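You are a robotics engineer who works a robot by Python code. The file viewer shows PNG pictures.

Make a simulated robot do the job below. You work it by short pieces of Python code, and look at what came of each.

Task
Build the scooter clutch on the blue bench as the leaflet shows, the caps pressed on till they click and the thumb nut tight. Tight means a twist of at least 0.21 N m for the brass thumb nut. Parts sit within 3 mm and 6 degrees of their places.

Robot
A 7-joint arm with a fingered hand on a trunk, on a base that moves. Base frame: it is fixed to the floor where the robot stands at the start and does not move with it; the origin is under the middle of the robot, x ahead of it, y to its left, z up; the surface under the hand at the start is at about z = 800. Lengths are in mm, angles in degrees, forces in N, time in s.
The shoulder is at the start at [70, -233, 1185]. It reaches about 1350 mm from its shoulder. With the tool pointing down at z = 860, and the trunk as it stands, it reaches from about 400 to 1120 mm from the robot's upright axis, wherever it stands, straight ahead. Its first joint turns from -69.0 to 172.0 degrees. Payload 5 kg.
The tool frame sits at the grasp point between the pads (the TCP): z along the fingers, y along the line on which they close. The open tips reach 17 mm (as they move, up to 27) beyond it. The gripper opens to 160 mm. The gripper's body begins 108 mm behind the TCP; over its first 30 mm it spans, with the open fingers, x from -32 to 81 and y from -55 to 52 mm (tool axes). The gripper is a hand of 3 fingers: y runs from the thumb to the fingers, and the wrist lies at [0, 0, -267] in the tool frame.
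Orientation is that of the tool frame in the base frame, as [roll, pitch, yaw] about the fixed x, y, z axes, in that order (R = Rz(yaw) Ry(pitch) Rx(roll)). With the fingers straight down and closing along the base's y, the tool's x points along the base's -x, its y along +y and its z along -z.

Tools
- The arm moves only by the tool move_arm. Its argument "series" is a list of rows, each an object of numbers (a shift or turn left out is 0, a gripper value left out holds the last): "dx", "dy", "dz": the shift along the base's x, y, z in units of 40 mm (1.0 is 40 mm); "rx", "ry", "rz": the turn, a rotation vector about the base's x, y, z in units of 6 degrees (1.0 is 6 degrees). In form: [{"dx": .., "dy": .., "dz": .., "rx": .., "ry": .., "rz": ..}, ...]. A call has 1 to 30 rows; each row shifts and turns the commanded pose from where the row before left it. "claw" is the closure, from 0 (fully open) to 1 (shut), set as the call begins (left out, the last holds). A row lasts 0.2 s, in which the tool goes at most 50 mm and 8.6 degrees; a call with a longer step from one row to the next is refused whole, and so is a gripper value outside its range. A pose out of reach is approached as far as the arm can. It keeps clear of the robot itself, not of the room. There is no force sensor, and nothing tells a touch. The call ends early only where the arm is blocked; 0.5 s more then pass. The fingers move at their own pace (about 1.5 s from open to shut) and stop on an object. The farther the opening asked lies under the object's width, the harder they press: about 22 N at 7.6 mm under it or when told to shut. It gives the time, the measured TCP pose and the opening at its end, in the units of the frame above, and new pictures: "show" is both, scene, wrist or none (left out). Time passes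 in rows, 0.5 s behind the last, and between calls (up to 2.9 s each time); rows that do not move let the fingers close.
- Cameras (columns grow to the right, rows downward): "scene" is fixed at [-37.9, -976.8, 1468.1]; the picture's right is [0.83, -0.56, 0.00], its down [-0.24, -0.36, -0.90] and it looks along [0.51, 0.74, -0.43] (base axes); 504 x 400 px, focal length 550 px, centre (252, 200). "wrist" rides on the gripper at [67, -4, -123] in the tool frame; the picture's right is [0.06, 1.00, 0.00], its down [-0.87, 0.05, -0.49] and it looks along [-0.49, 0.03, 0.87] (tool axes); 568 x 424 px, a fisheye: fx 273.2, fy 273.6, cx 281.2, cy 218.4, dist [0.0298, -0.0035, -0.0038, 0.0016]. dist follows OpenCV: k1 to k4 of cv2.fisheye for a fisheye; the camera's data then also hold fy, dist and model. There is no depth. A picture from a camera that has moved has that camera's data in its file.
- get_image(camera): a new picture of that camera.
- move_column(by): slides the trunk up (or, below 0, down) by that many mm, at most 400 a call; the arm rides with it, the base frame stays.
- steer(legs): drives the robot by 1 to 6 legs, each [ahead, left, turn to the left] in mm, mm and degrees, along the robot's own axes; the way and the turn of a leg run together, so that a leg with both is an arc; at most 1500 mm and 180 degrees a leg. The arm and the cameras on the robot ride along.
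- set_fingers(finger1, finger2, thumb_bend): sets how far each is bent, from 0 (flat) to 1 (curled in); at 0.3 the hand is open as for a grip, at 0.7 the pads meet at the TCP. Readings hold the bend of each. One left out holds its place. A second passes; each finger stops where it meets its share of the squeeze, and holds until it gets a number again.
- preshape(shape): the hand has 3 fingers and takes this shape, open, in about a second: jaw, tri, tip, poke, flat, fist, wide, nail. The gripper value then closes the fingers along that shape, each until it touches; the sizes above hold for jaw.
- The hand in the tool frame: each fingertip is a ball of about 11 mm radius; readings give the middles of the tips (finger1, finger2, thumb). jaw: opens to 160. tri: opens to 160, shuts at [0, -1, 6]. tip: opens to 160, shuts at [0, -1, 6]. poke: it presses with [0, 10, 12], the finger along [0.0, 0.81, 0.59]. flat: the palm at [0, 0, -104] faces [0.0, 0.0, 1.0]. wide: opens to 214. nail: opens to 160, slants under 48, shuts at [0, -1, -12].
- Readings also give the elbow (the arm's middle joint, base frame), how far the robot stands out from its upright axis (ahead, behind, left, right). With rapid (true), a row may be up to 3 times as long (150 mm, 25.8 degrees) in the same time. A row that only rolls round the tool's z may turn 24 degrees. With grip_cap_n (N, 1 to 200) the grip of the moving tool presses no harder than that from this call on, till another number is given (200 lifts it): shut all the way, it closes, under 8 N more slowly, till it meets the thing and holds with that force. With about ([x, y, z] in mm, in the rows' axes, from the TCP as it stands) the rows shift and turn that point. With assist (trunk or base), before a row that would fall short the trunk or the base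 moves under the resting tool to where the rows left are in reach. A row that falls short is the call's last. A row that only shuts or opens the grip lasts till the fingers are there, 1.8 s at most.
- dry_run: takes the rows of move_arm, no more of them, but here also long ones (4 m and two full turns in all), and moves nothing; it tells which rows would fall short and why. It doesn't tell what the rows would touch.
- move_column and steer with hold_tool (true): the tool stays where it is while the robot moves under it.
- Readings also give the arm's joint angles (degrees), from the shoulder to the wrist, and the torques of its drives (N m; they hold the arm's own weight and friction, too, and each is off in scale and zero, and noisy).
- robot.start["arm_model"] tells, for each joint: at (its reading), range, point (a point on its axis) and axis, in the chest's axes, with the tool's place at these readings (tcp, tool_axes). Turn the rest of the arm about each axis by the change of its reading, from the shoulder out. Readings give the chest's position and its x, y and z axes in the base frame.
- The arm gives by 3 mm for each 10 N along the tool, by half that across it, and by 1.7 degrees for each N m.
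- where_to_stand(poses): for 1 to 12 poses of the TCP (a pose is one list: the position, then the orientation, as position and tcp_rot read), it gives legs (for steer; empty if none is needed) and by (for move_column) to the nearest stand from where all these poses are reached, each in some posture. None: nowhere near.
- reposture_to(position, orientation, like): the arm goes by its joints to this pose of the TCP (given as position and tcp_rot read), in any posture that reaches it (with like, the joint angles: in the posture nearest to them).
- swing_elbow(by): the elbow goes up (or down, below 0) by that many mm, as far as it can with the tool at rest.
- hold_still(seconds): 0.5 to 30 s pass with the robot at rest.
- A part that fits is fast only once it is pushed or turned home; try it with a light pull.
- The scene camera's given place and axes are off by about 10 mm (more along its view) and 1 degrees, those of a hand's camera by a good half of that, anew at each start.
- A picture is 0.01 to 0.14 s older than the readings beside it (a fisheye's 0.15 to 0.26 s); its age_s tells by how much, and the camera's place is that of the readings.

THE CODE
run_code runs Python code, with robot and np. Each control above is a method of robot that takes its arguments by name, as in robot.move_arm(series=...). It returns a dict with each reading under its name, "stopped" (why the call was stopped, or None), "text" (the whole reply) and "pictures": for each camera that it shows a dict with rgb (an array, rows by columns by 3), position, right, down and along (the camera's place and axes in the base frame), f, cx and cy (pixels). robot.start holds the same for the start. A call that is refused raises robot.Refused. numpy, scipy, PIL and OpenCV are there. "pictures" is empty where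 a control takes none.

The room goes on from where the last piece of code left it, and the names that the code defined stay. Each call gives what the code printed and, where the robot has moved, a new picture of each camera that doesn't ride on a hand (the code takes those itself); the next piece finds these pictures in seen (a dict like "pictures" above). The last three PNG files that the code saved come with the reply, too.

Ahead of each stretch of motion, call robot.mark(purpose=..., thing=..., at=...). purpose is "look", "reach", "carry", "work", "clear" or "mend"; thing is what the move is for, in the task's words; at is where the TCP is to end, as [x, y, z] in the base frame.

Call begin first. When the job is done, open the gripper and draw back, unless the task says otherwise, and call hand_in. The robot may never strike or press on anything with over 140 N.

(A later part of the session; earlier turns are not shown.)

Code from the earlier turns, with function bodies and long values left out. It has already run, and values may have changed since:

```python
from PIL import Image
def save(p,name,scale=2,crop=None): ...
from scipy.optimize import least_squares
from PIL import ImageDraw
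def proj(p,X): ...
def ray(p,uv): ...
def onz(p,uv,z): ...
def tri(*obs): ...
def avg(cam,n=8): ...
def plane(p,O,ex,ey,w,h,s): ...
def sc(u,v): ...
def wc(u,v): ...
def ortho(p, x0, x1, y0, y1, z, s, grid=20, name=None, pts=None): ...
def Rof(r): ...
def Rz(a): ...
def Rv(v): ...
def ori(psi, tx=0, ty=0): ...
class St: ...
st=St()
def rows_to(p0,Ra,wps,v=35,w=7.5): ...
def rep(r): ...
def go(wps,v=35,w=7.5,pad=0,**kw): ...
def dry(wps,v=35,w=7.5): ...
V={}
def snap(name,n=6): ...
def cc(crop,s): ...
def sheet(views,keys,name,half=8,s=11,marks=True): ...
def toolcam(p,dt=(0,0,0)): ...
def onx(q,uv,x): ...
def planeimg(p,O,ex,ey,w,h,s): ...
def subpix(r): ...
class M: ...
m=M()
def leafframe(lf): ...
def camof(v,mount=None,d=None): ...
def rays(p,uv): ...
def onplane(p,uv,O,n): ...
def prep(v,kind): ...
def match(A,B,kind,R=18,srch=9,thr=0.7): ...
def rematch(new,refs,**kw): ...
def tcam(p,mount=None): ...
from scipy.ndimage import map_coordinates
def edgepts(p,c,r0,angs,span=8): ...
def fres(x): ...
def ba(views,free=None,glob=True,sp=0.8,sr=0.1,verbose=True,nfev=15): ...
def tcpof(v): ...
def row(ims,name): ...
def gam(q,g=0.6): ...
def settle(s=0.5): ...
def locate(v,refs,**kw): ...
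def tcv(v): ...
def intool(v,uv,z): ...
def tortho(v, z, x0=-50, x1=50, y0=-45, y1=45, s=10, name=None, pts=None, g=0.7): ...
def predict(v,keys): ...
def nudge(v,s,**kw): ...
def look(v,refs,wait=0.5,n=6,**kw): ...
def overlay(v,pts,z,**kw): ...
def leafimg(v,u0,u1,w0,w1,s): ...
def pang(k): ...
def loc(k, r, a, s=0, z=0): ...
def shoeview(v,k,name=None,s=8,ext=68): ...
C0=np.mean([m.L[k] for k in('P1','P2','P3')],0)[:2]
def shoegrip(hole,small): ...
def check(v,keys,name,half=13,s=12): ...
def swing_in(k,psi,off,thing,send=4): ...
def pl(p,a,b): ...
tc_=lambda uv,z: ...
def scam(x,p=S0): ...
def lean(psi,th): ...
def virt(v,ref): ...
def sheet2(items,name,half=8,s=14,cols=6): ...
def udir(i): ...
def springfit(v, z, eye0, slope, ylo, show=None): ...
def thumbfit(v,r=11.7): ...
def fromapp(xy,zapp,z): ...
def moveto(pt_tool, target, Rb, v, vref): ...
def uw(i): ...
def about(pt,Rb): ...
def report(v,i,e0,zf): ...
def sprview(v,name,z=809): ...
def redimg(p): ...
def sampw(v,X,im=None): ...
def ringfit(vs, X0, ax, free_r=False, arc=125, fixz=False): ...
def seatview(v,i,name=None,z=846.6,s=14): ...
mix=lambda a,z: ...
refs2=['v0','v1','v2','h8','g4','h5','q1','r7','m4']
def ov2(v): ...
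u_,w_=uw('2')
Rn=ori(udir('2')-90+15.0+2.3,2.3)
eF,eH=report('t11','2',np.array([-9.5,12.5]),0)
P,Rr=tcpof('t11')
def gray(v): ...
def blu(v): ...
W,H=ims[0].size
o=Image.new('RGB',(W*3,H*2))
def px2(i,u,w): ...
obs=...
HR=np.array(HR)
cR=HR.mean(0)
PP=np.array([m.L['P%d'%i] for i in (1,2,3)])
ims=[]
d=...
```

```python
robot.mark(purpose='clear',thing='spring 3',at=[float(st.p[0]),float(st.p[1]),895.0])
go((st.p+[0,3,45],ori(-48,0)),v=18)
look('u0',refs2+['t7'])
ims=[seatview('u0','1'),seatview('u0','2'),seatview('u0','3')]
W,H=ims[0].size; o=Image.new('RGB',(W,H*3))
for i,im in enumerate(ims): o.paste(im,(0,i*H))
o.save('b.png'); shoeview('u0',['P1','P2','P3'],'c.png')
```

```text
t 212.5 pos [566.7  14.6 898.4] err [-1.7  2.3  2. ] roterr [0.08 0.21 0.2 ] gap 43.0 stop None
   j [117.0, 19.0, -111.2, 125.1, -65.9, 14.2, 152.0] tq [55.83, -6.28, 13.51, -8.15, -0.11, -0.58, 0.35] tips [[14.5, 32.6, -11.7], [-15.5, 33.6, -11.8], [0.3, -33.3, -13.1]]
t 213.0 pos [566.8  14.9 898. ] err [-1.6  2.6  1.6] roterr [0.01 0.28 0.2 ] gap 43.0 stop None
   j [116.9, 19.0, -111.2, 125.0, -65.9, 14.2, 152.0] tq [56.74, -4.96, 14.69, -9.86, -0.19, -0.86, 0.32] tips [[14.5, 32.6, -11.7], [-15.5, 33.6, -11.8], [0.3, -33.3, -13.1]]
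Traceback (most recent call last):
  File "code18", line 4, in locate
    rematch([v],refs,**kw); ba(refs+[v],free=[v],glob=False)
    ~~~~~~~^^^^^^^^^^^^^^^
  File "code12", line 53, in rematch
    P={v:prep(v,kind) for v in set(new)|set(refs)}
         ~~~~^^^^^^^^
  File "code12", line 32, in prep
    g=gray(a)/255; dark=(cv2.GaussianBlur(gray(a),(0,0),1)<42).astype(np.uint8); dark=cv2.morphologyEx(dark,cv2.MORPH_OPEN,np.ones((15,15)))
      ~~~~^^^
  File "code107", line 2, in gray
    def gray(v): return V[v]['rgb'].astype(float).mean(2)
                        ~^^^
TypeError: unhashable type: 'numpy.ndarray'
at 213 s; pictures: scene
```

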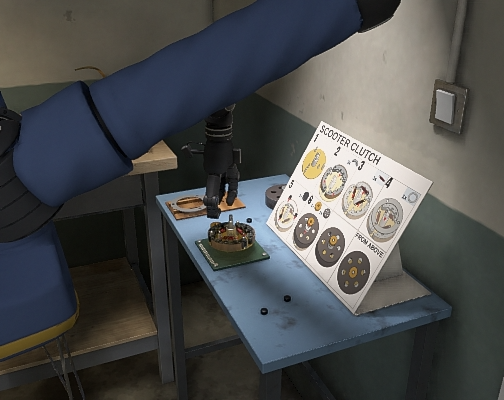

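```python
import linecache
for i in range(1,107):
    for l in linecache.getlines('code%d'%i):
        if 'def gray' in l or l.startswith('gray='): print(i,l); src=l
exec(src)
look('u0',refs2+['t7'],wait=0)
ims=[seatview('u0','1'),seatview('u0','2'),seatview('u0','3')]
W,H=ims[0].size; o=Image.new('RGB',(W,H*3))
for i,im in enumerate(ims): o.paste(im,(0,i*H))
o.save('b.png'); shoeview('u0',['P1','P2','P3'],'c.png')
```

```text
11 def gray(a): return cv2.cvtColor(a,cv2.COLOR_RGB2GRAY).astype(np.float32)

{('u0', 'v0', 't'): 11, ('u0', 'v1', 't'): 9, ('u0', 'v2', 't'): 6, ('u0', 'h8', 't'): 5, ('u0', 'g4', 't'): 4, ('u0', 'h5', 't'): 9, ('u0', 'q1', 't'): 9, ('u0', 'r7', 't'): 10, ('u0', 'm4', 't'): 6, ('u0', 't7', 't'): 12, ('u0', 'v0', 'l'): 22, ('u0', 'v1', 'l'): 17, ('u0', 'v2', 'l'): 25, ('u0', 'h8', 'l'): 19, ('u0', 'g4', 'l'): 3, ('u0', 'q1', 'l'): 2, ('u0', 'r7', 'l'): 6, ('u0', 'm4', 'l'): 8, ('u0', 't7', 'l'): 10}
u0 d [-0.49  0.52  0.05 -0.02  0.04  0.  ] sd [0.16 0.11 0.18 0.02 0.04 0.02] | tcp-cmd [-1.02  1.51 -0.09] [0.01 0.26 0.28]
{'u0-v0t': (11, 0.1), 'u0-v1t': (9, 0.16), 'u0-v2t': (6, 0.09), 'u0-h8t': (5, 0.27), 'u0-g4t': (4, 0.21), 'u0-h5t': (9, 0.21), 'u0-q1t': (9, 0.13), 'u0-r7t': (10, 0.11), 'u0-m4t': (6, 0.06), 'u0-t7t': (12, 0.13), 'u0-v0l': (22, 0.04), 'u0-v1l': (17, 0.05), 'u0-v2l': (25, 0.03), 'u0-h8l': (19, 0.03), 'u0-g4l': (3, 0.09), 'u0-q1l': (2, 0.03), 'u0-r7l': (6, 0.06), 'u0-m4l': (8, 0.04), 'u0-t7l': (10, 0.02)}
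at 213 s; pictures: b.png, c.png
```

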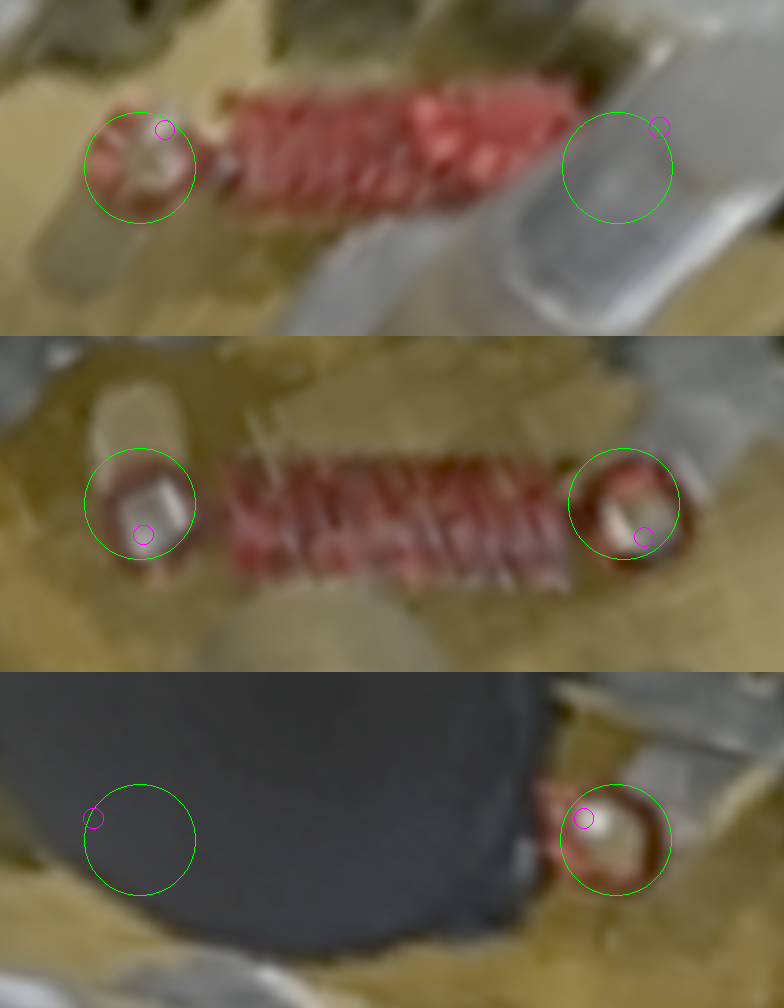

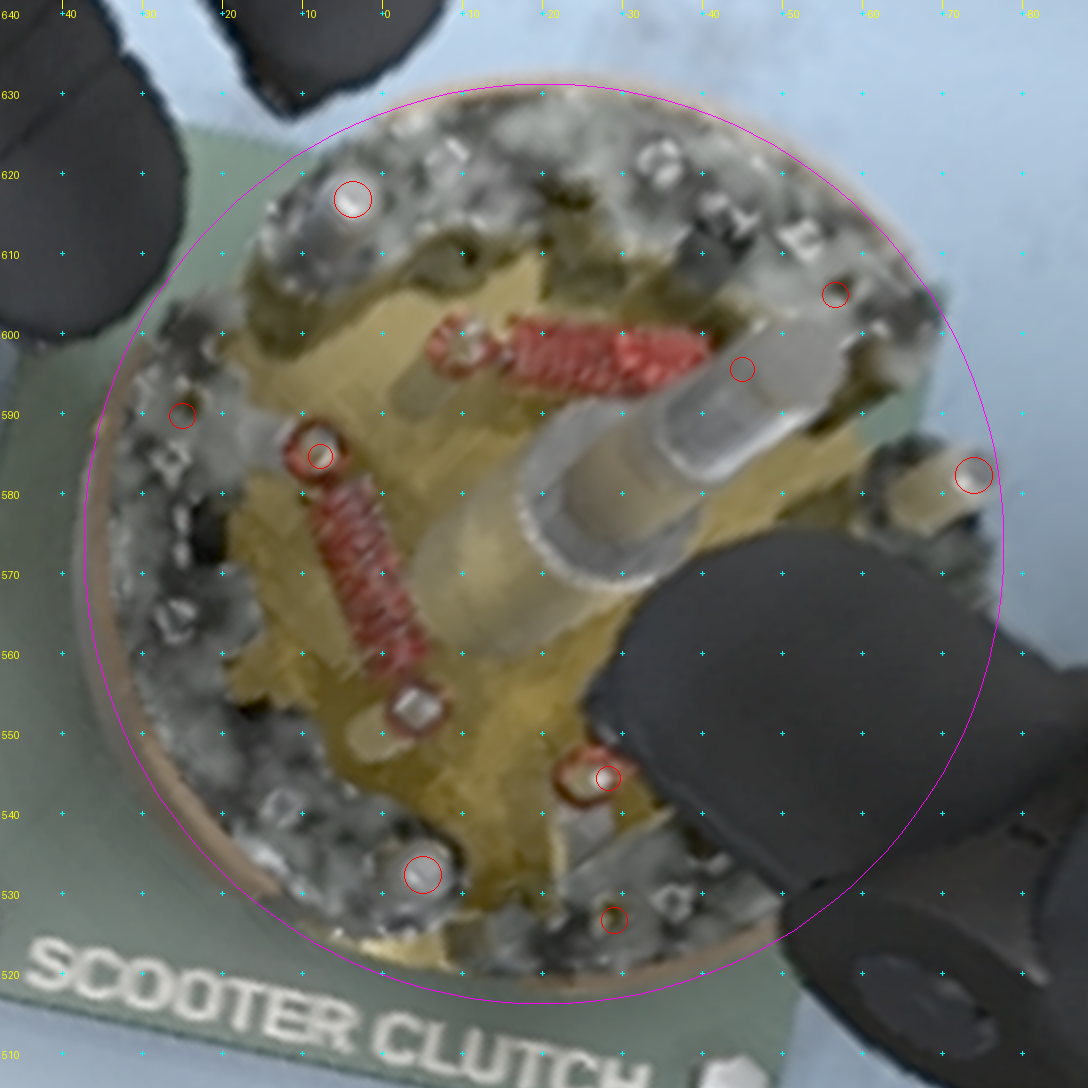

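```python
Rg=ori(-11.8); yv=Rg[:,1]
gR=np.r_[cR[:2]-1.7*yv[:2],824]
robot.mark(purpose='reach',thing='ring',at=[float(x) for x in gR])
hov=np.r_[gR[:2]+[1,-2],850]; p0=st.p.copy()
go([(np.r_[p0[:2]*0.8+hov[:2]*0.2,915],ori(-38)),(np.r_[p0[:2]*0.15+hov[:2]*0.85,890],ori(-14)),(hov,Rg)],v=28,claw=1-126/160,grip_cap_n=14)
refsR=['v0','s1','n1','g6','r1','t1','m4']
look('u1',refsR)
save(V['u1'],'a.png',2)
def ringov(v,c,z=None,name='b.png',H=None):
    P,Rr=tcpof(v); H=HR if H is None else H
    return overlay(v,[(c,53.7),(c,38)]+[(h,3.8) for h in H],(Rr.T@(c-P))[2],x0=-62,x1=62,y0=-85,y1=85,s=7,name=name)
ringov('u1',cR)
P,Rr=tcpof('u1'); print(Rr.T@(cR-P))
```

```text
t 215.6 pos [607.5 238.1 850.7] err [-1.2  1.8  0.7] roterr [-0.24 -0.16  0.2 ] gap 124.8 stop None
   j [113.1, -4.7, -112.5, 102.1, -61.9, 17.3, 118.1] tq [60.41, 3.29, 13.83, -11.55, 0.02, -0.96, 0.26] tips [[15.2, 73.2, 6.1], [-15.2, 73.0, 5.7], [-0.1, -75.5, 4.9]]
t 216.1 pos [607.8 238.3 850.6] err [-0.9  2.   0.6] roterr [-0.14 -0.18  0.1 ] gap 124.8 stop None
   j [113.1, -4.6, -112.4, 102.1, -61.9, 17.2, 118.2] tq [61.08, 4.75, 15.79, -10.62, -0.2, -0.85, 0.18] tips [[15.2, 73.2, 6.1], [-15.2, 73.0, 5.7], [-0.1, -75.5, 4.9]]
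{('u1', 'v0', 't'): 12, ('u1', 's1', 't'): 3, ('u1', 'n1', 't'): 6, ('u1', 'g6', 't'): 5, ('u1', 'r1', 't'): 5, ('u1', 't1', 't'): 2, ('u1', 'm4', 't'): 8, ('u1', 'v0', 'l'): 3, ('u1', 's1', 'l'): 3, ('u1', 'm4', 'l'): 3}
u1 d [-0.94 -1.53 -1.12  0.    0.03  0.1 ] sd [0.13 0.16 0.2  0.02 0.04 0.02] | tcp-cmd [-0.13  0.22 -0.92] [-0.15 -0.24  0.18]
{'u1-v0t': (12, 0.06), 'u1-s1t': (3, 0.09), 'u1-n1t': (6, 0.06), 'u1-g6t': (5, 0.07), 'u1-r1t': (5, 0.07), 'u1-t1t': (2, 0.21), 'u1-m4t': (8, 0.09), 'u1-v0l': (3, 0.02), 'u1-s1l': (3, 0.06), 'u1-m4l': (3, 0.03)}
[ 1.34945755  3.32283483 32.3006207 ]
at 216 s; pictures: scene, a.png, b.png
```

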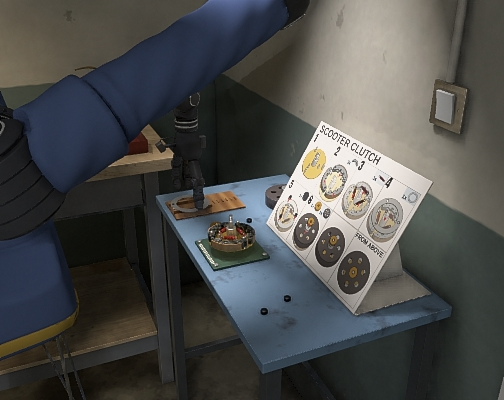

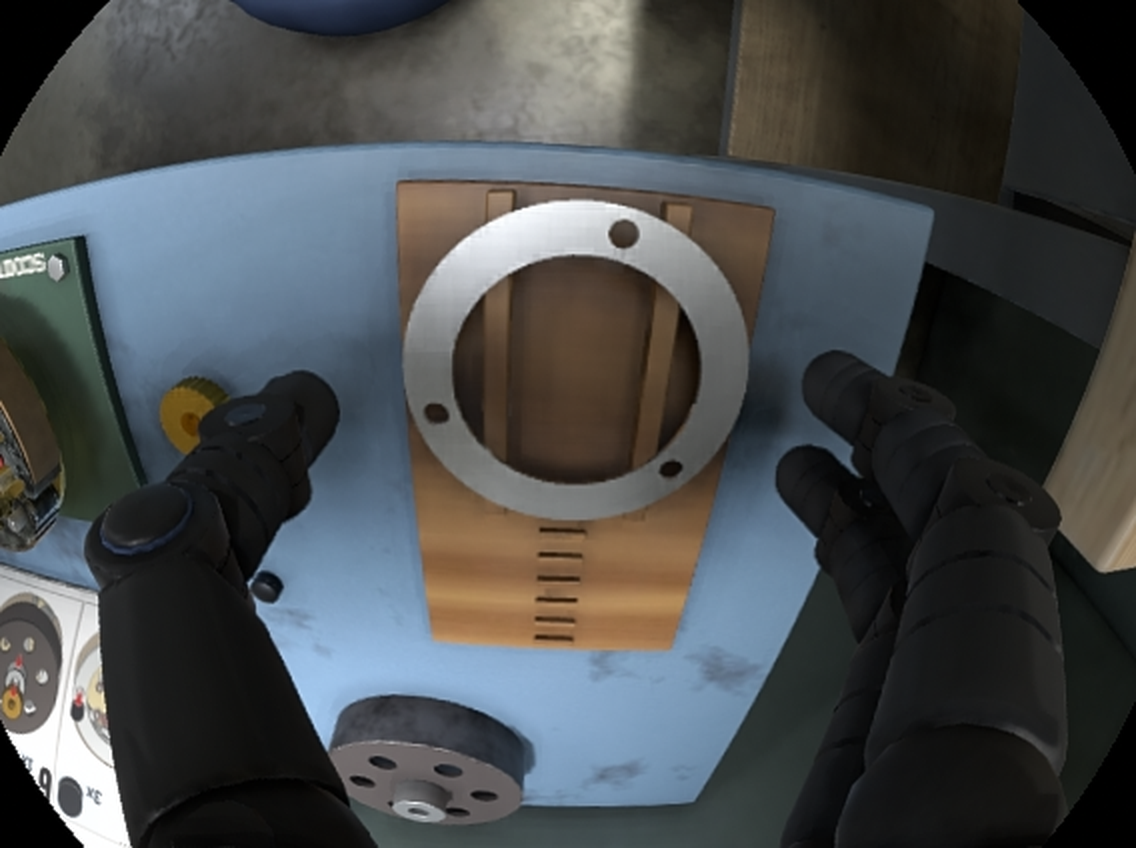

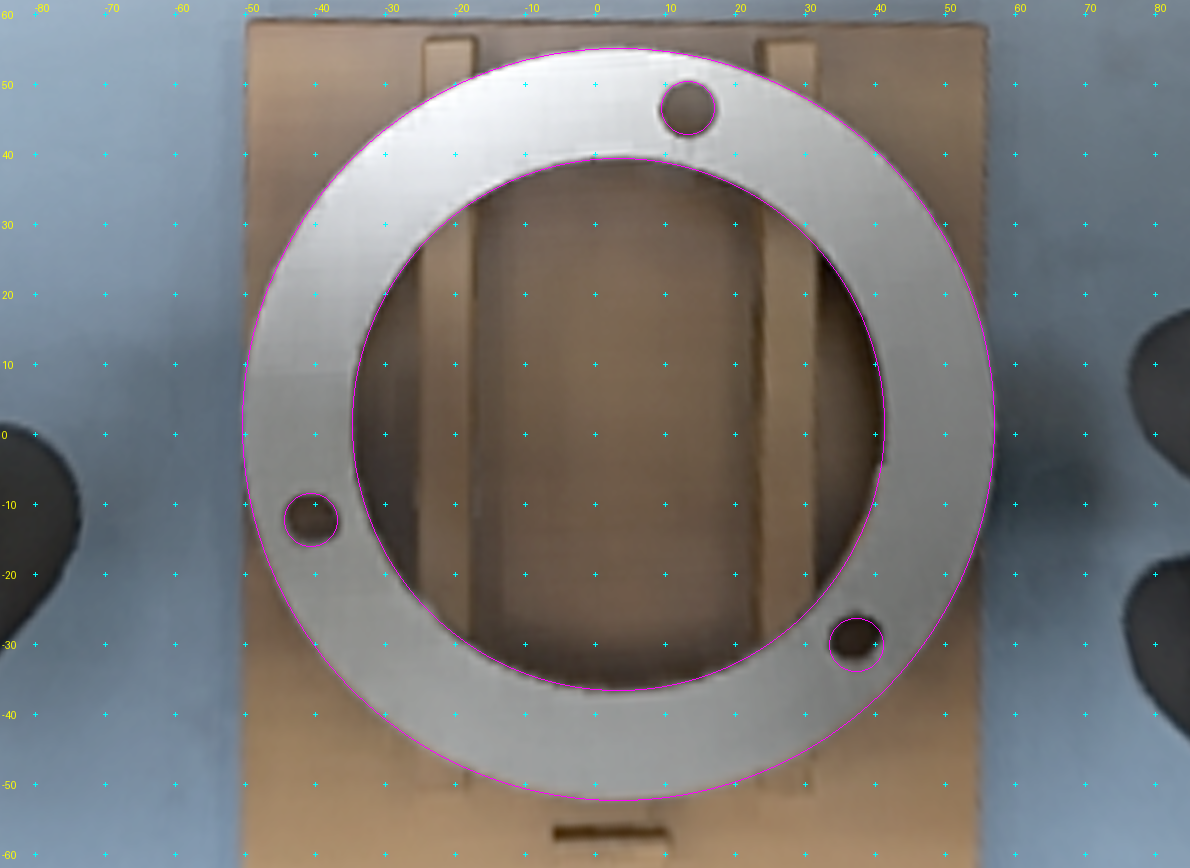

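```python
g=moveto(np.array([0,0.6,6.5]),cR,Rg,0,'u1'); print(g)
go((g,Rg),v=10)
look('u2',refsR+['u1'])
P,Rr=tcpof('u2'); t=Rr.T@(cR-P); print(t)
if abs(t[0])<2 and abs(t[1]-0.6)<3 and abs(t[2]-6.5)<1.6:
    r=robot.move_arm(series=[{'dx':0.0}]*4,claw=1-96/160,grip_cap_n=14); rep(r)
    look('u3',refsR+['u1'],wait=0.5)
    ringov('u3',cR); save(V['u3'],'a.png',2)
```

```text
[608.05339383 239.14232428 824.18896892]
t 217.1 pos [606.9 240.3 823.4] err [-1.2  1.2 -0.8] roterr [-0.24 -0.16  0.1 ] gap 124.8 stop None
   j [111.5, -5.5, -113.9, 101.7, -60.8, 15.6, 118.4] tq [60.93, 4.08, 15.81, -10.14, -0.29, -0.93, 0.13] tips [[15.2, 73.2, 6.1], [-15.2, 73.0, 5.7], [-0.1, -75.5, 4.9]]
t 217.6 pos [606.8 240.2 823.7] err [-1.3  1.1 -0.5] roterr [-0.14 -0.18  0.1 ] gap 124.8 stop None
   j [111.5, -5.5, -113.9, 101.7, -60.8, 15.6, 118.4] tq [61.21, 5.55, 14.56, -9.3, -0.03, -0.78, 0.05] tips [[15.2, 73.2, 6.1], [-15.2, 73.0, 5.7], [-0.1, -75.5, 4.9]]
{('u2', 'v0', 't'): 8, ('u2', 's1', 't'): 2, ('u2', 'n1', 't'): 2, ('u2', 'g6', 't'): 5, ('u2', 'r1', 't'): 4, ('u2', 'm4', 't'): 9, ('u2', 'u1', 't'): 5, ('u2', 'v0', 'l'): 3, ('u2', 's1', 'l'): 2, ('u2', 'm4', 'l'): 4}
u2 d [-1.06 -0.71 -1.47  0.04  0.09  0.04] sd [0.12 0.16 0.18 0.02 0.04 0.02] | tcp-cmd [-0.78 -0.24 -1.75] [-0.15 -0.25  0.1 ]
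{'u2-v0t': (8, 0.08), 'u2-s1t': (2, 0.12), 'u2-n1t': (2, 0.05), 'u2-g6t': (5, 0.08), 'u2-r1t': (4, 0.12), 'u2-m4t': (9, 0.11), 'u2-u1t': (5, 0.06), 'u2-v0l': (3, 0.05), 'u2-s1l': (2, 0.02), 'u2-m4l': (4, 0.08)}
[-0.5381983   1.17461336  5.6760584 ]
t 219.5 pos [606.8 240.3 823.7] err [-1.3  1.2 -0.5] roterr [-0.14 -0.18  0.1 ] gap 95.5 stop None
   j [111.5, -5.5, -113.9, 101.7, -60.8, 15.6, 118.4] tq [60.17, 3.65, 13.82, -8.12, -0.27, -0.71, 0.42] tips [[15.2, 57.0, 6.5], [-15.0, 57.0, 5.7], [0.3, -66.4, 5.0]]
t 220.0 pos [606.8 240.3 823.7] err [-1.3  1.2 -0.5] roterr [-0.14 -0.18  0.1 ] gap 95.7 stop None
   j [111.5, -5.5, -113.9, 101.7, -60.8, 15.5, 118.4] tq [59.75, 5.34, 14.4, -9.28, -0.28, -0.9, 0.36] tips [[15.2, 57.0, 6.5], [-15.0, 57.0, 5.7], [-0.5, -67.0, 4.5]]
{('u3', 'v0', 't'): 9, ('u3', 's1', 't'): 3, ('u3', 'n1', 't'): 3, ('u3', 'g6', 't'): 6, ('u3', 'r1', 't'): 3, ('u3', 'm4', 't'): 9, ('u3', 'u1', 't'): 6, ('u3', 'v0', 'l'): 2, ('u3', 's1', 'l'): 1, ('u3', 'm4', 'l'): 2}
u3 d [-1.05 -0.57 -1.46  0.03  0.07  0.04] sd [0.12 0.16 0.18 0.02 0.04 0.02] | tcp-cmd [-0.73 -0.08 -1.81] [-0.13 -0.27  0.08]
{'u3-v0t': (9, 0.08), 'u3-s1t': (3, 0.08), 'u3-n1t': (3, 0.08), 'u3-g6t': (6, 0.06), 'u3-r1t': (3, 0.1), 'u3-m4t': (9, 0.11), 'u3-u1t': (6, 0.07), 'u3-v0l': (2, 0.04), 'u3-s1l': (1, 0.01), 'u3-m4l': (2, 0.08)}
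at 220 s; pictures: scene, b.png, a.png
```

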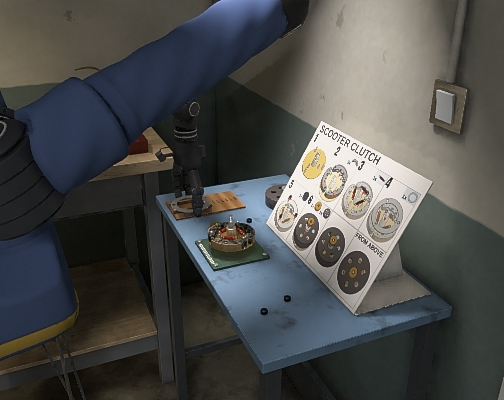

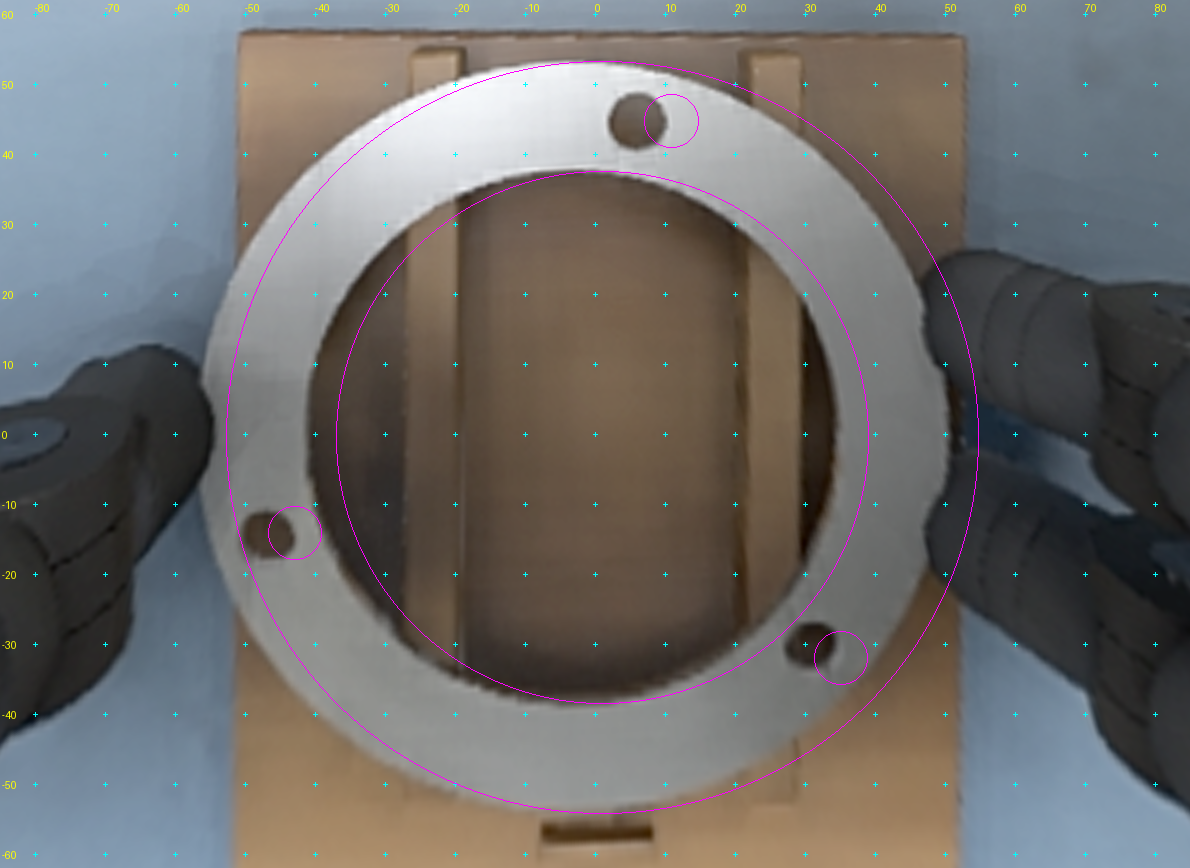

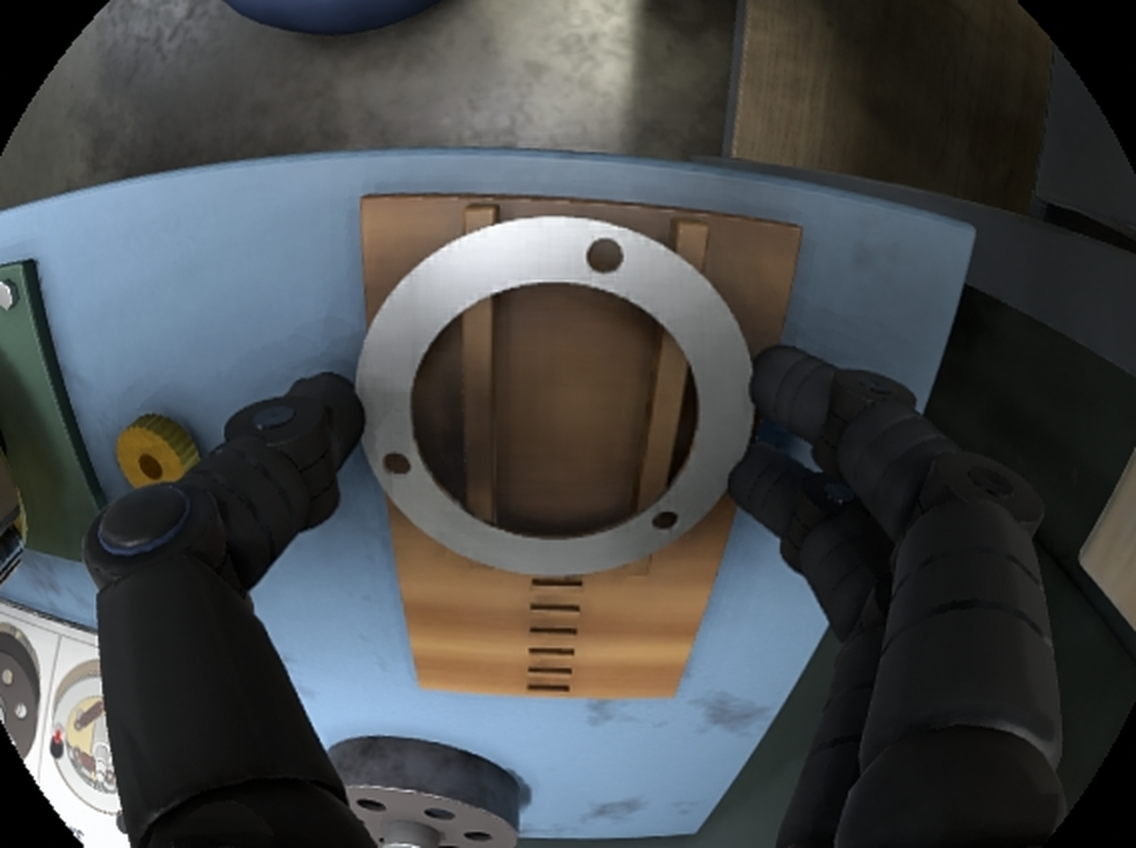

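```python
robot.mark(purpose='carry',thing='ring',at=[float(C0[0]),float(C0[1]),858.0])
go((st.p+[0,0,25],Rg),v=10)
look('u4',refsR+['u1'])
def ringpts(x,r,an):
    Rm_=Rv([x[3],x[4],0]); return x[:3]+(np.c_[r*np.cos(an),r*np.sin(an),0*an])@Rm_.T
def ringpose(v,x0,it=3,span=2.5,ro=53.7,ri=38.0):
    # x: centre (tool), two tilts, hole phase (deg, tool)
    q=tcv(v); g_=gray(V[v]['rgb']); x=np.array(x0,float)
    def curves(x):
        out=[]
        an=np.radians([a for a in range(0,360,5) if not(65<a<118 or 255<a<290)]); out.append((np.zeros(2),ro,an,-1))
        an=np.radians(np.arange(-70,71,5.)); out.append((np.zeros(2),ri,an,1))
        for k in range(3):
            a=np.radians(x[5]+120*k); c=46.2*np.array([np.cos(a),np.sin(a)]); d=q['position'][:2]-x[:2]-c; a0=np.arctan2(d[1],d[0])
            w_=180 if np.linalg.norm(d)<35 else 80
            out.append((c,3.8,a0+np.radians(np.arange(-w_,w_+1,12.)),1))
        return out
    for _ in range(it):
        Rm_=Rv([x[3],x[4],0]); E=[]
        for j,(c,r,an,sg) in enumerate(curves(x)):
            t=np.arange(-span,span+0.01,0.05)
            for a in an:
                X=x[:3]+np.c_[c[0]+(r+t)*np.cos(a),c[1]+(r+t)*np.sin(a),0*t]@Rm_.T; uv=proj(q,X)
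                pr=np.gradient(map_coordinates(g_,[uv[:,1],uv[:,0]],order=3,mode='nearest'))*sg; i=np.argmax(pr)
                if 2<i<len(t)-3 and pr[i]>0.6: E.append((j,uv[i]))
        J=np.array([e[0] for e in E]); D=rays(q,np.array([e[1] for e in E]))
        def res(x):
            Rm_=Rv([x[3],x[4],0]); o=Rm_.T@(q['position']-x[:3]); d=D@Rm_; Y=o[:2]+d[:,:2]*(-o[2]/d[:,2:]); 
            a=np.radians(x[5]+120*np.arange(3)); Cc=np.r_[np.zeros((2,2)),46.2*np.c_[np.cos(a),np.sin(a)]]; Rr_=np.array([ro,ri,3.8,3.8,3.8])
            return np.linalg.norm(Y-Cc[J],axis=1)-Rr_[J]
        f=least_squares(res,x,loss='soft_l1',f_scale=0.15); x=f.x; span=max(1.0,span*0.6)
    print(v,'ring',x.round(2),'n',np.bincount(J),'res',[np.median(f.fun[J==j]).round(2) for j in range(5)],np.median(np.abs(f.fun)).round(2)); return x
def holes(x): return ringpts(x,46.2,np.radians(x[5]+120*np.arange(3)))
for v in ['u1','u2']:
    P,Rr=tcpof(v); t=Rr.T@(cR-P); h=Rr.T@(HR[1]-cR); print('map',t.round(2),np.degrees(np.arctan2(h[1],h[0])).round(2)); ringpose(v,np.r_[t,0,0,np.degrees(np.arctan2(h[1],h[0]))])
x3=ringpose('u3',[-0.3,-3.2,5.7,0,0,11.5]); x4=ringpose('u4',x3)
def ringtool(v,x,name='b.png',extra=[]):
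    P,Rr=tcpof(v); W=lambda X:P+Rr@X
    return overlay(v,[(W(x[:3]),53.7),(W(x[:3]),38)]+[(W(h),3.8) for h in holes(x)]+extra,x[2],x0=-62,x1=62,y0=-85,y1=85,s=7,name=name)
ringtool('u4',x4)
```

```text
t 221.1 pos [607.9 240.9 848.9] err [-0.2  1.8 -0.3] roterr [-0.16 -0.27  0.1 ] gap 95.7 stop None
   j [113.4, -5.0, -112.7, 102.0, -61.5, 17.5, 118.4] tq [58.89, 3.55, 14.92, -11.28, -0.18, -0.75, 0.21] tips [[15.2, 57.0, 6.5], [-15.0, 57.0, 5.7], [-0.5, -67.0, 4.5]]
t 221.6 pos [607.8 240.9 848.7] err [-0.3  1.8 -0.5] roterr [-0.14 -0.18  0.1 ] gap 95.7 stop None
   j [113.4, -5.0, -112.7, 101.9, -61.5, 17.5, 118.4] tq [59.71, 4.77, 15.0, -10.46, -0.05, -0.57, 0.28] tips [[15.2, 57.0, 6.5], [-15.0, 57.0, 5.7], [-0.5, -67.0, 4.5]]
{('u4', 'v0', 't'): 15, ('u4', 's1', 't'): 4, ('u4', 'n1', 't'): 6, ('u4', 'g6', 't'): 7, ('u4', 'r1', 't'): 6, ('u4', 't1', 't'): 2, ('u4', 'm4', 't'): 6, ('u4', 'u1', 't'): 17, ('u4', 'v0', 'l'): 3, ('u4', 's1', 'l'): 3, ('u4', 'm4', 'l'): 3, ('u4', 'u1', 'l'): 3}
u4 d [-0.21 -0.41 -0.75  0.06  0.02 -0.01] sd [0.14 0.17 0.18 0.02 0.03 0.02] | tcp-cmd [ 0.46 -0.09 -1.63] [-0.14 -0.24  0.13]
{'u4-v0t': (15, 0.06), 'u4-s1t': (4, 0.12), 'u4-n1t': (6, 0.07), 'u4-g6t': (7, 0.06), 'u4-r1t': (6, 0.13), 'u4-t1t': (2, 0.11), 'u4-m4t': (6, 0.08), 'u4-u1t': (17, 0.04), 'u4-v0l': (3, 0.02), 'u4-s1l': (3, 0.06), 'u4-m4l': (3, 0.02), 'u4-u1l': (3, 0.02)}
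map [ 1.35  3.32 32.3 ] 12.43
u1 ring [ 1.53  3.35 32.47  0.05 -0.18 12.6 ] n [56 29 31 14 14] res [np.float64(-0.05), np.float64(0.2), np.float64(0.44), np.float64(0.22), np.float64(0.12)] 0.2
map [-0.54  1.17  5.68] 12.36
u2 ring [-0.56  1.49  6.21  0.3  -0.33 12.62] n [49 29 31 14 14] res [np.float64(-0.05), np.float64(0.2), np.float64(0.35), np.float64(0.31), np.float64(0.15)] 0.16
u3 ring [-0.35 -3.25  6.06  0.26 -0.16 11.67] n [50 29 31 14 14] res [np.float64(-0.03), np.float64(0.24), np.float64(0.55), np.float64(0.16), np.float64(0.17)] 0.17
numpy/_core/fromnumeric.py:3860: RuntimeWarning: Mean of empty slice.
  return _methods._mean(a, axis=axis, dtype=dtype,
numpy/_core/_methods.py:144: RuntimeWarning: invalid value encountered in scalar divide
  ret = ret.dtype.type(ret / rcount)
u4 ring [-0.35 -3.25  6.23 -0.22  0.06 11.66] n [37 29 31  0 11] res [np.float64(-0.1), np.float64(0.21), np.float64(0.41), np.float64(nan), np.float64(0.1)] 0.19
at 222 s; pictures: scene, b.png
```

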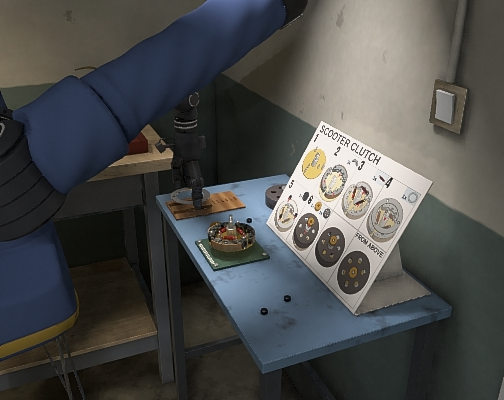

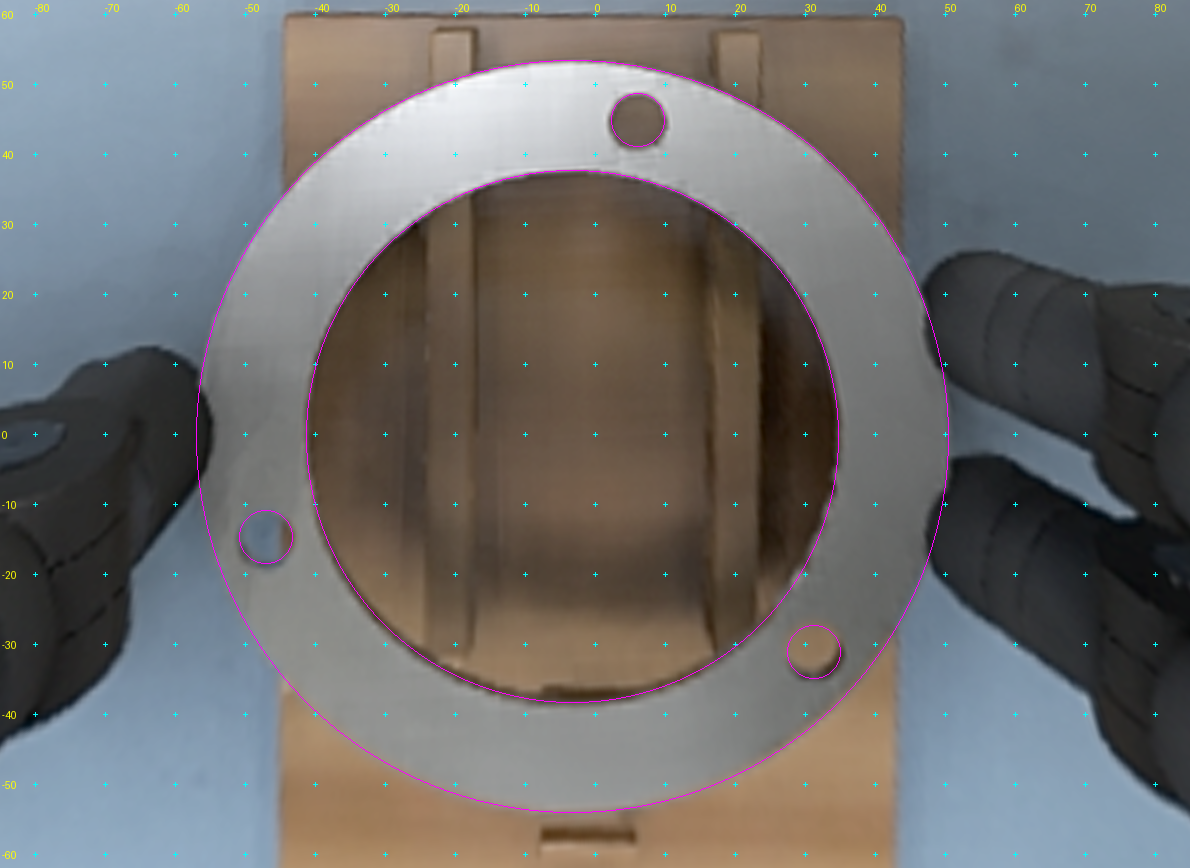

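```python
xr=np.array([-0.35,-3.3,5.9,0,0,11.5]); Cp=PP.mean(0)
Rp=ori(-12.75)
h=np.r_[Cp[:2],865.5]-Rp@xr[:3]-np.array([-1.0,1.5,-0.8]); print(h)
p0=st.p.copy()
go([(np.r_[p0[:2]*0.85+h[:2]*0.15,905],Rp),(np.r_[p0[:2]*0.45+h[:2]*0.55,928],Rp),(np.r_[h[:2],926],Rp),(np.r_[h[:2],900],Rp)],v=26)
go((h,Rp),v=12)
refsP=['v0','v1','v2','h8','g4','h5','t7','u0','m4']
look('u5',refsP)
def ringerr(v,x):
    P,Rr=tcpof(v); Hs=P+holes(x)@Rr.T; out=[]
    for X in PP:
        d=Hs-X; out.append(d[np.argmin(np.linalg.norm(d,axis=1))])
    out=np.array(out); rel=PP-Cp; yaw=np.degrees(np.mean(np.cross(rel[:,:2],out[:,:2]-out[:,:2].mean(0)))/46.2**2)
    print('hole-pin',out.round(2).tolist(),'mean',out.mean(0).round(2),'yaw',yaw.round(2)); return out.mean(0),yaw
ringerr('u5',xr)
ringtool('u5',xr,extra=[(X,2.3) for X in PP]); save(V['u5'],'a.png',2)
x5=ringpose('u5',xr,span=1.2)
```

```text
[575.12158368 -18.34261811 872.2       ]
t 224.9 pos [574.7 -16.1 902. ] err [-0.4  2.2  2. ] roterr [-0.39  0.09  0.35] gap 95.7 stop None
   j [120.2, 21.0, -115.2, 126.1, -63.3, 15.0, 114.7] tq [56.32, -6.08, 14.36, -7.74, -0.21, -0.91, 0.35] tips [[15.2, 57.0, 6.5], [-15.0, 57.0, 5.7], [-0.5, -67.0, 4.5]]
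t 225.8 pos [573.4 -16.1 872.4] err [-1.7  2.2  0.2] roterr [-0.39  0.09  0.35] gap 95.7 stop None
   j [118.0, 20.3, -116.7, 125.9, -62.4, 12.1, 114.8] tq [58.37, -4.53, 13.51, -9.31, -0.19, -0.69, 0.29] tips [[15.2, 57.0, 6.5], [-15.0, 57.0, 5.7], [-0.5, -67.0, 4.5]]
t 226.3 pos [573.6 -16.4 872.4] err [-1.5  1.9  0.2] roterr [-0.39  0.09  0.35] gap 95.7 stop None
   j [118.0, 20.3, -116.7, 126.0, -62.4, 12.0, 114.7] tq [56.86, -6.49, 12.47, -10.52, -0.29, -0.88, 0.16] tips [[15.2, 57.0, 6.5], [-15.0, 57.0, 5.7], [-0.5, -67.0, 4.5]]
{('u5', 'v0', 't'): 12, ('u5', 'v1', 't'): 15, ('u5', 'v2', 't'): 12, ('u5', 'h8', 't'): 6, ('u5', 'g4', 't'): 6, ('u5', 'h5', 't'): 6, ('u5', 't7', 't'): 2, ('u5', 'u0', 't'): 2, ('u5', 'm4', 't'): 6, ('u5', 'v0', 'l'): 19, ('u5', 'v1', 'l'): 18, ('u5', 'v2', 'l'): 18, ('u5', 'h8', 'l'): 8, ('u5', 'g4', 'l'): 3, ('u5', 't7', 'l'): 9, ('u5', 'u0', 'l'): 14, ('u5', 'm4', 'l'): 12}
u5 d [-0.7  -0.75 -0.18  0.02 -0.01 -0.03] sd [0.15 0.08 0.12 0.02 0.03 0.02] | tcp-cmd [-1.01  1.39 -0.27] [-0.34  0.04  0.34]
{'u5-v0t': (12, 0.09), 'u5-v1t': (15, 0.08), 'u5-v2t': (12, 0.06), 'u5-h8t': (6, 0.09), 'u5-g4t': (6, 0.09), 'u5-h5t': (6, 0.09), 'u5-t7t': (2, 0.05), 'u5-u0t': (2, 0.04), 'u5-m4t': (6, 0.22), 'u5-v0l': (19, 0.04), 'u5-v1l': (18, 0.04), 'u5-v2l': (18, 0.03), 'u5-h8l': (8, 0.03), 'u5-g4l': (3, 0.09), 'u5-t7l': (9, 0.02), 'u5-u0l': (14, 0.03), 'u5-m4l': (12, 0.03)}
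hole-pin [[-0.03, -0.03, 8.72], [-0.02, -0.31, 8.79], [0.06, -0.12, 9.14]] mean [ 0.01 -0.15  8.88] yaw 0.14
u5 ring [-0.31 -3.39  6.7  -0.36  0.75 11.65] n [27 29 31 11  9] res [np.float64(-0.1), np.float64(0.25), np.float64(0.35), np.float64(-0.02), np.float64(0.06)] 0.24
at 226 s; pictures: scene, b.png, a.png
```

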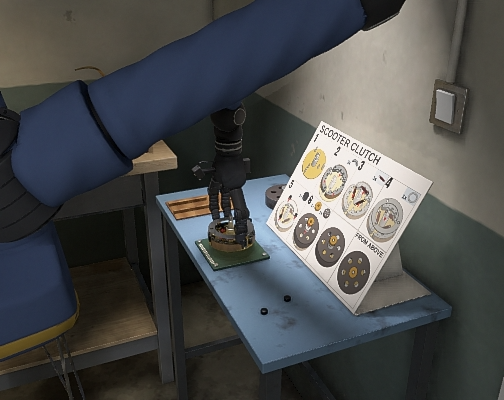

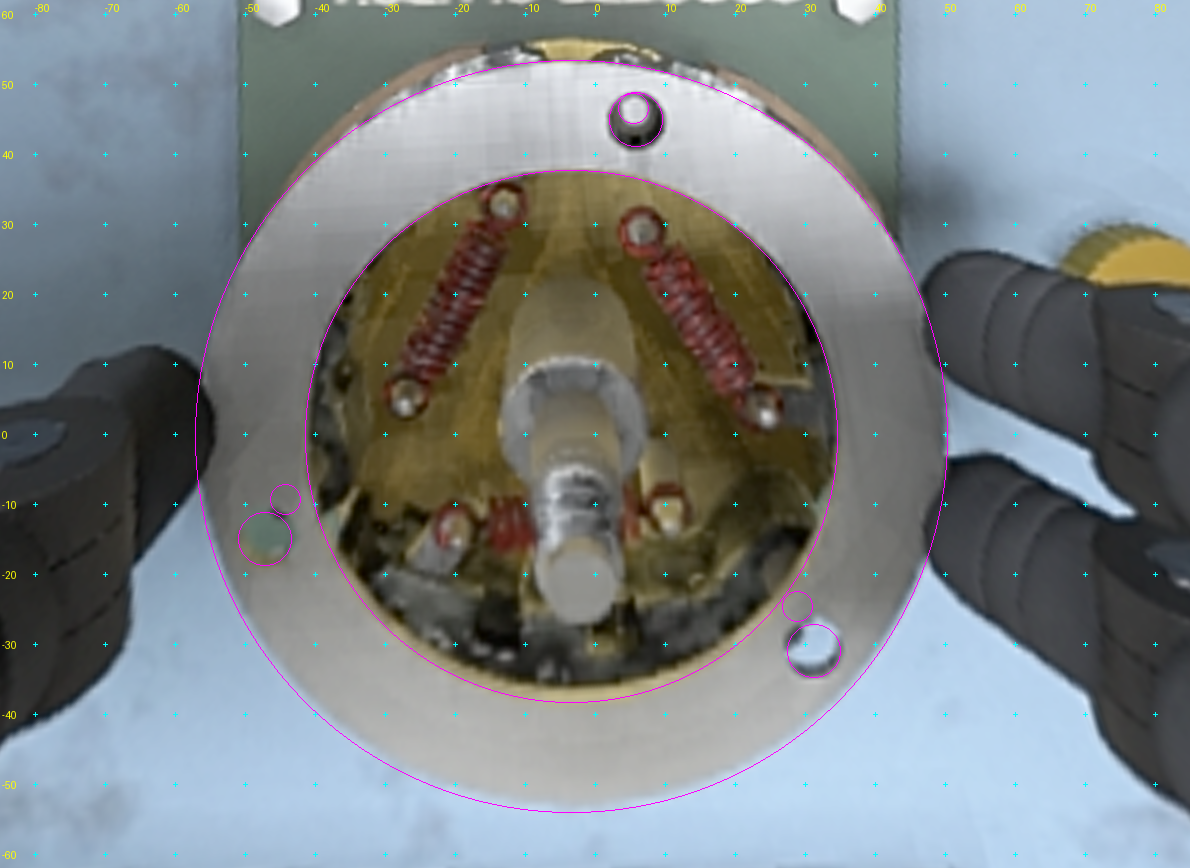

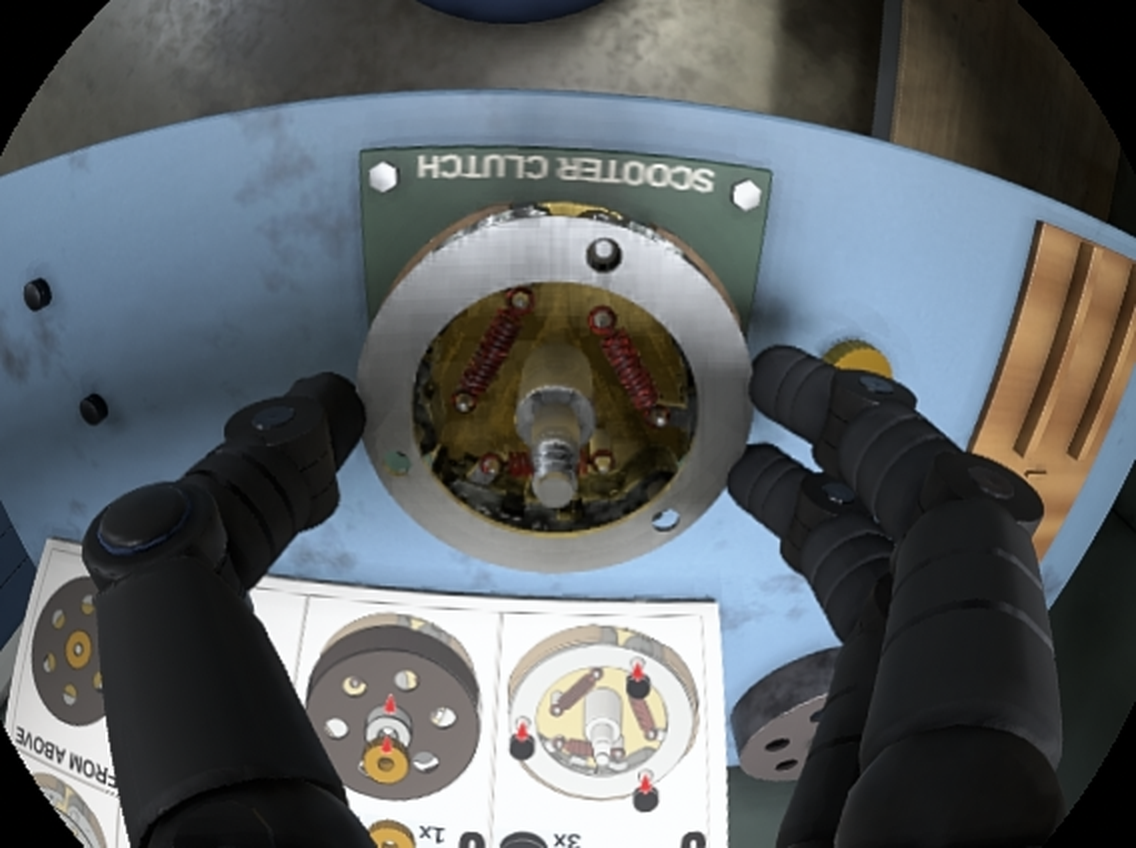

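```python
go((st.p+[0,0.1,-5.8],Rp),v=4)
look('u6',refsP+['u5']); e,yw=ringerr('u6',xr)
ringtool('u6',xr,extra=[(X,2.3) for X in PP])
if np.linalg.norm(e[:2])<0.7:
    go((st.p+np.r_[-0.5*e[:2],-e[2]+0.2],Rp),v=2.5)
    look('u7',refsP+['u5']); e,yw=ringerr('u7',xr); ringtool('u7',xr,'c.png',extra=[(X,2.3) for X in PP])
```

```text
t 227.0 pos [573.  -15.5 866.3] err [-2.1  2.7 -0.1] roterr [-0.39  0.09  0.35] gap 95.7 stop None
   j [117.5, 20.2, -116.9, 125.9, -62.3, 11.5, 114.7] tq [58.58, -7.16, 13.48, -8.94, -0.24, -0.75, 0.24] tips [[15.2, 57.0, 6.5], [-15.0, 57.0, 5.7], [-0.5, -67.0, 4.5]]
t 227.5 pos [573.  -15.6 866.5] err [-2.1  2.6  0.1] roterr [-0.39  0.09  0.35] gap 95.7 stop None
   j [117.5, 20.2, -116.9, 125.9, -62.3, 11.4, 114.8] tq [55.88, -5.38, 13.45, -8.67, -0.16, -0.93, 0.24] tips [[15.2, 57.0, 6.5], [-15.0, 57.0, 5.7], [-0.5, -67.0, 4.5]]
{('u6', 'v0', 't'): 8, ('u6', 'v1', 't'): 10, ('u6', 'v2', 't'): 12, ('u6', 'h8', 't'): 8, ('u6', 'g4', 't'): 7, ('u6', 'h5', 't'): 5, ('u6', 't7', 't'): 2, ('u6', 'u0', 't'): 2, ('u6', 'm4', 't'): 6, ('u6', 'u5', 't'): 15, ('u6', 'v0', 'l'): 17, ('u6', 'v1', 'l'): 17, ('u6', 'v2', 'l'): 15, ('u6', 'h8', 'l'): 6, ('u6', 'g4', 'l'): 3, ('u6', 't7', 'l'): 9, ('u6', 'u0', 'l'): 14, ('u6', 'm4', 'l'): 11, ('u6', 'u5', 'l'): 18}
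u6 d [-0.3   1.04  2.12 -0.08 -0.    0.09] sd [0.14 0.07 0.11 0.02 0.03 0.02] | tcp-cmd [-0.92  1.86 -0.57] [-0.35  0.04  0.33]
{'u6-v0t': (8, 0.11), 'u6-v1t': (10, 0.08), 'u6-v2t': (12, 0.08), 'u6-h8t': (8, 0.13), 'u6-g4t': (7, 0.11), 'u6-h5t': (5, 0.14), 'u6-t7t': (2, 0.07), 'u6-u0t': (2, 0.09), 'u6-m4t': (6, 0.15), 'u6-u5t': (15, 0.05), 'u6-v0l': (17, 0.04), 'u6-v1l': (17, 0.04), 'u6-v2l': (15, 0.02), 'u6-h8l': (6, 0.03), 'u6-g4l': (3, 0.05), 'u6-t7l': (9, 0.05), 'u6-u0l': (14, 0.03), 'u6-m4l': (11, 0.02), 'u6-u5l': (18, 0.02)}
hole-pin [[0.06, 0.54, 2.61], [0.08, 0.26, 2.68], [0.16, 0.46, 3.05]] mean [0.1  0.42 2.78] yaw 0.14
t 228.2 pos [575.4 -15.7 863.7] err [ 0.3  2.8 -0.1] roterr [-0.17  0.14  0.35] gap 95.8 stop None
   j [117.3, 20.3, -117.0, 125.8, -62.2, 11.1, 114.5] tq [55.78, -5.06, 11.69, -8.83, -0.26, -1.01, 0.16] tips [[15.2, 57.0, 6.5], [-15.0, 57.0, 5.7], [-0.5, -67.0, 4.5]]
t 228.7 pos [575.4 -15.8 863.6] err [ 0.3  2.7 -0.2] roterr [-0.17  0.14  0.35] gap 96.1 stop None
   j [117.3, 20.4, -117.0, 125.8, -62.1, 11.1, 114.5] tq [55.14, -3.94, 12.62, -8.44, -0.58, -0.95, 0.14] tips [[15.2, 57.0, 6.5], [-15.0, 57.0, 5.7], [-0.5, -67.0, 4.5]]
{('u7', 'v0', 't'): 11, ('u7', 'v1', 't'): 13, ('u7', 'v2', 't'): 13, ('u7', 'h8', 't'): 7, ('u7', 'g4', 't'): 5, ('u7', 'h5', 't'): 7, ('u7', 't7', 't'): 3, ('u7', 'u0', 't'): 2, ('u7', 'm4', 't'): 5, ('u7', 'u5', 't'): 18, ('u7', 'v0', 'l'): 18, ('u7', 'v1', 'l'): 17, ('u7', 'v2', 'l'): 16, ('u7', 'h8', 'l'): 7, ('u7', 'g4', 'l'): 4, ('u7', 't7', 'l'): 8, ('u7', 'u0', 'l'): 12, ('u7', 'm4', 'l'): 12, ('u7', 'u5', 'l'): 20}
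u7 d [ 0.09 -0.5  -1.25  0.03  0.08 -0.06] sd [0.13 0.07 0.1  0.01 0.03 0.02] | tcp-cmd [ 0.    1.48 -0.15] [-0.13 -0.    0.33]
{'u7-v0t': (11, 0.09), 'u7-v1t': (13, 0.08), 'u7-v2t': (13, 0.06), 'u7-h8t': (7, 0.18), 'u7-g4t': (5, 0.1), 'u7-h5t': (7, 0.14), 'u7-t7t': (3, 0.06), 'u7-u0t': (2, 0.04), 'u7-m4t': (5, 0.12), 'u7-u5t': (18, 0.09), 'u7-v0l': (18, 0.04), 'u7-v1l': (17, 0.04), 'u7-v2l': (16, 0.02), 'u7-h8l': (7, 0.02), 'u7-g4l': (4, 0.1), 'u7-t7l': (8, 0.04), 'u7-u0l': (12, 0.02), 'u7-m4l': (12, 0.03), 'u7-u5l': (20, 0.02)}
hole-pin [[0.94, -0.03, 0.56], [0.95, -0.31, 0.55], [1.02, -0.12, 0.7]] mean [ 0.97 -0.15  0.6 ] yaw 0.13
at 229 s; pictures: scene, b.png, c.png
```

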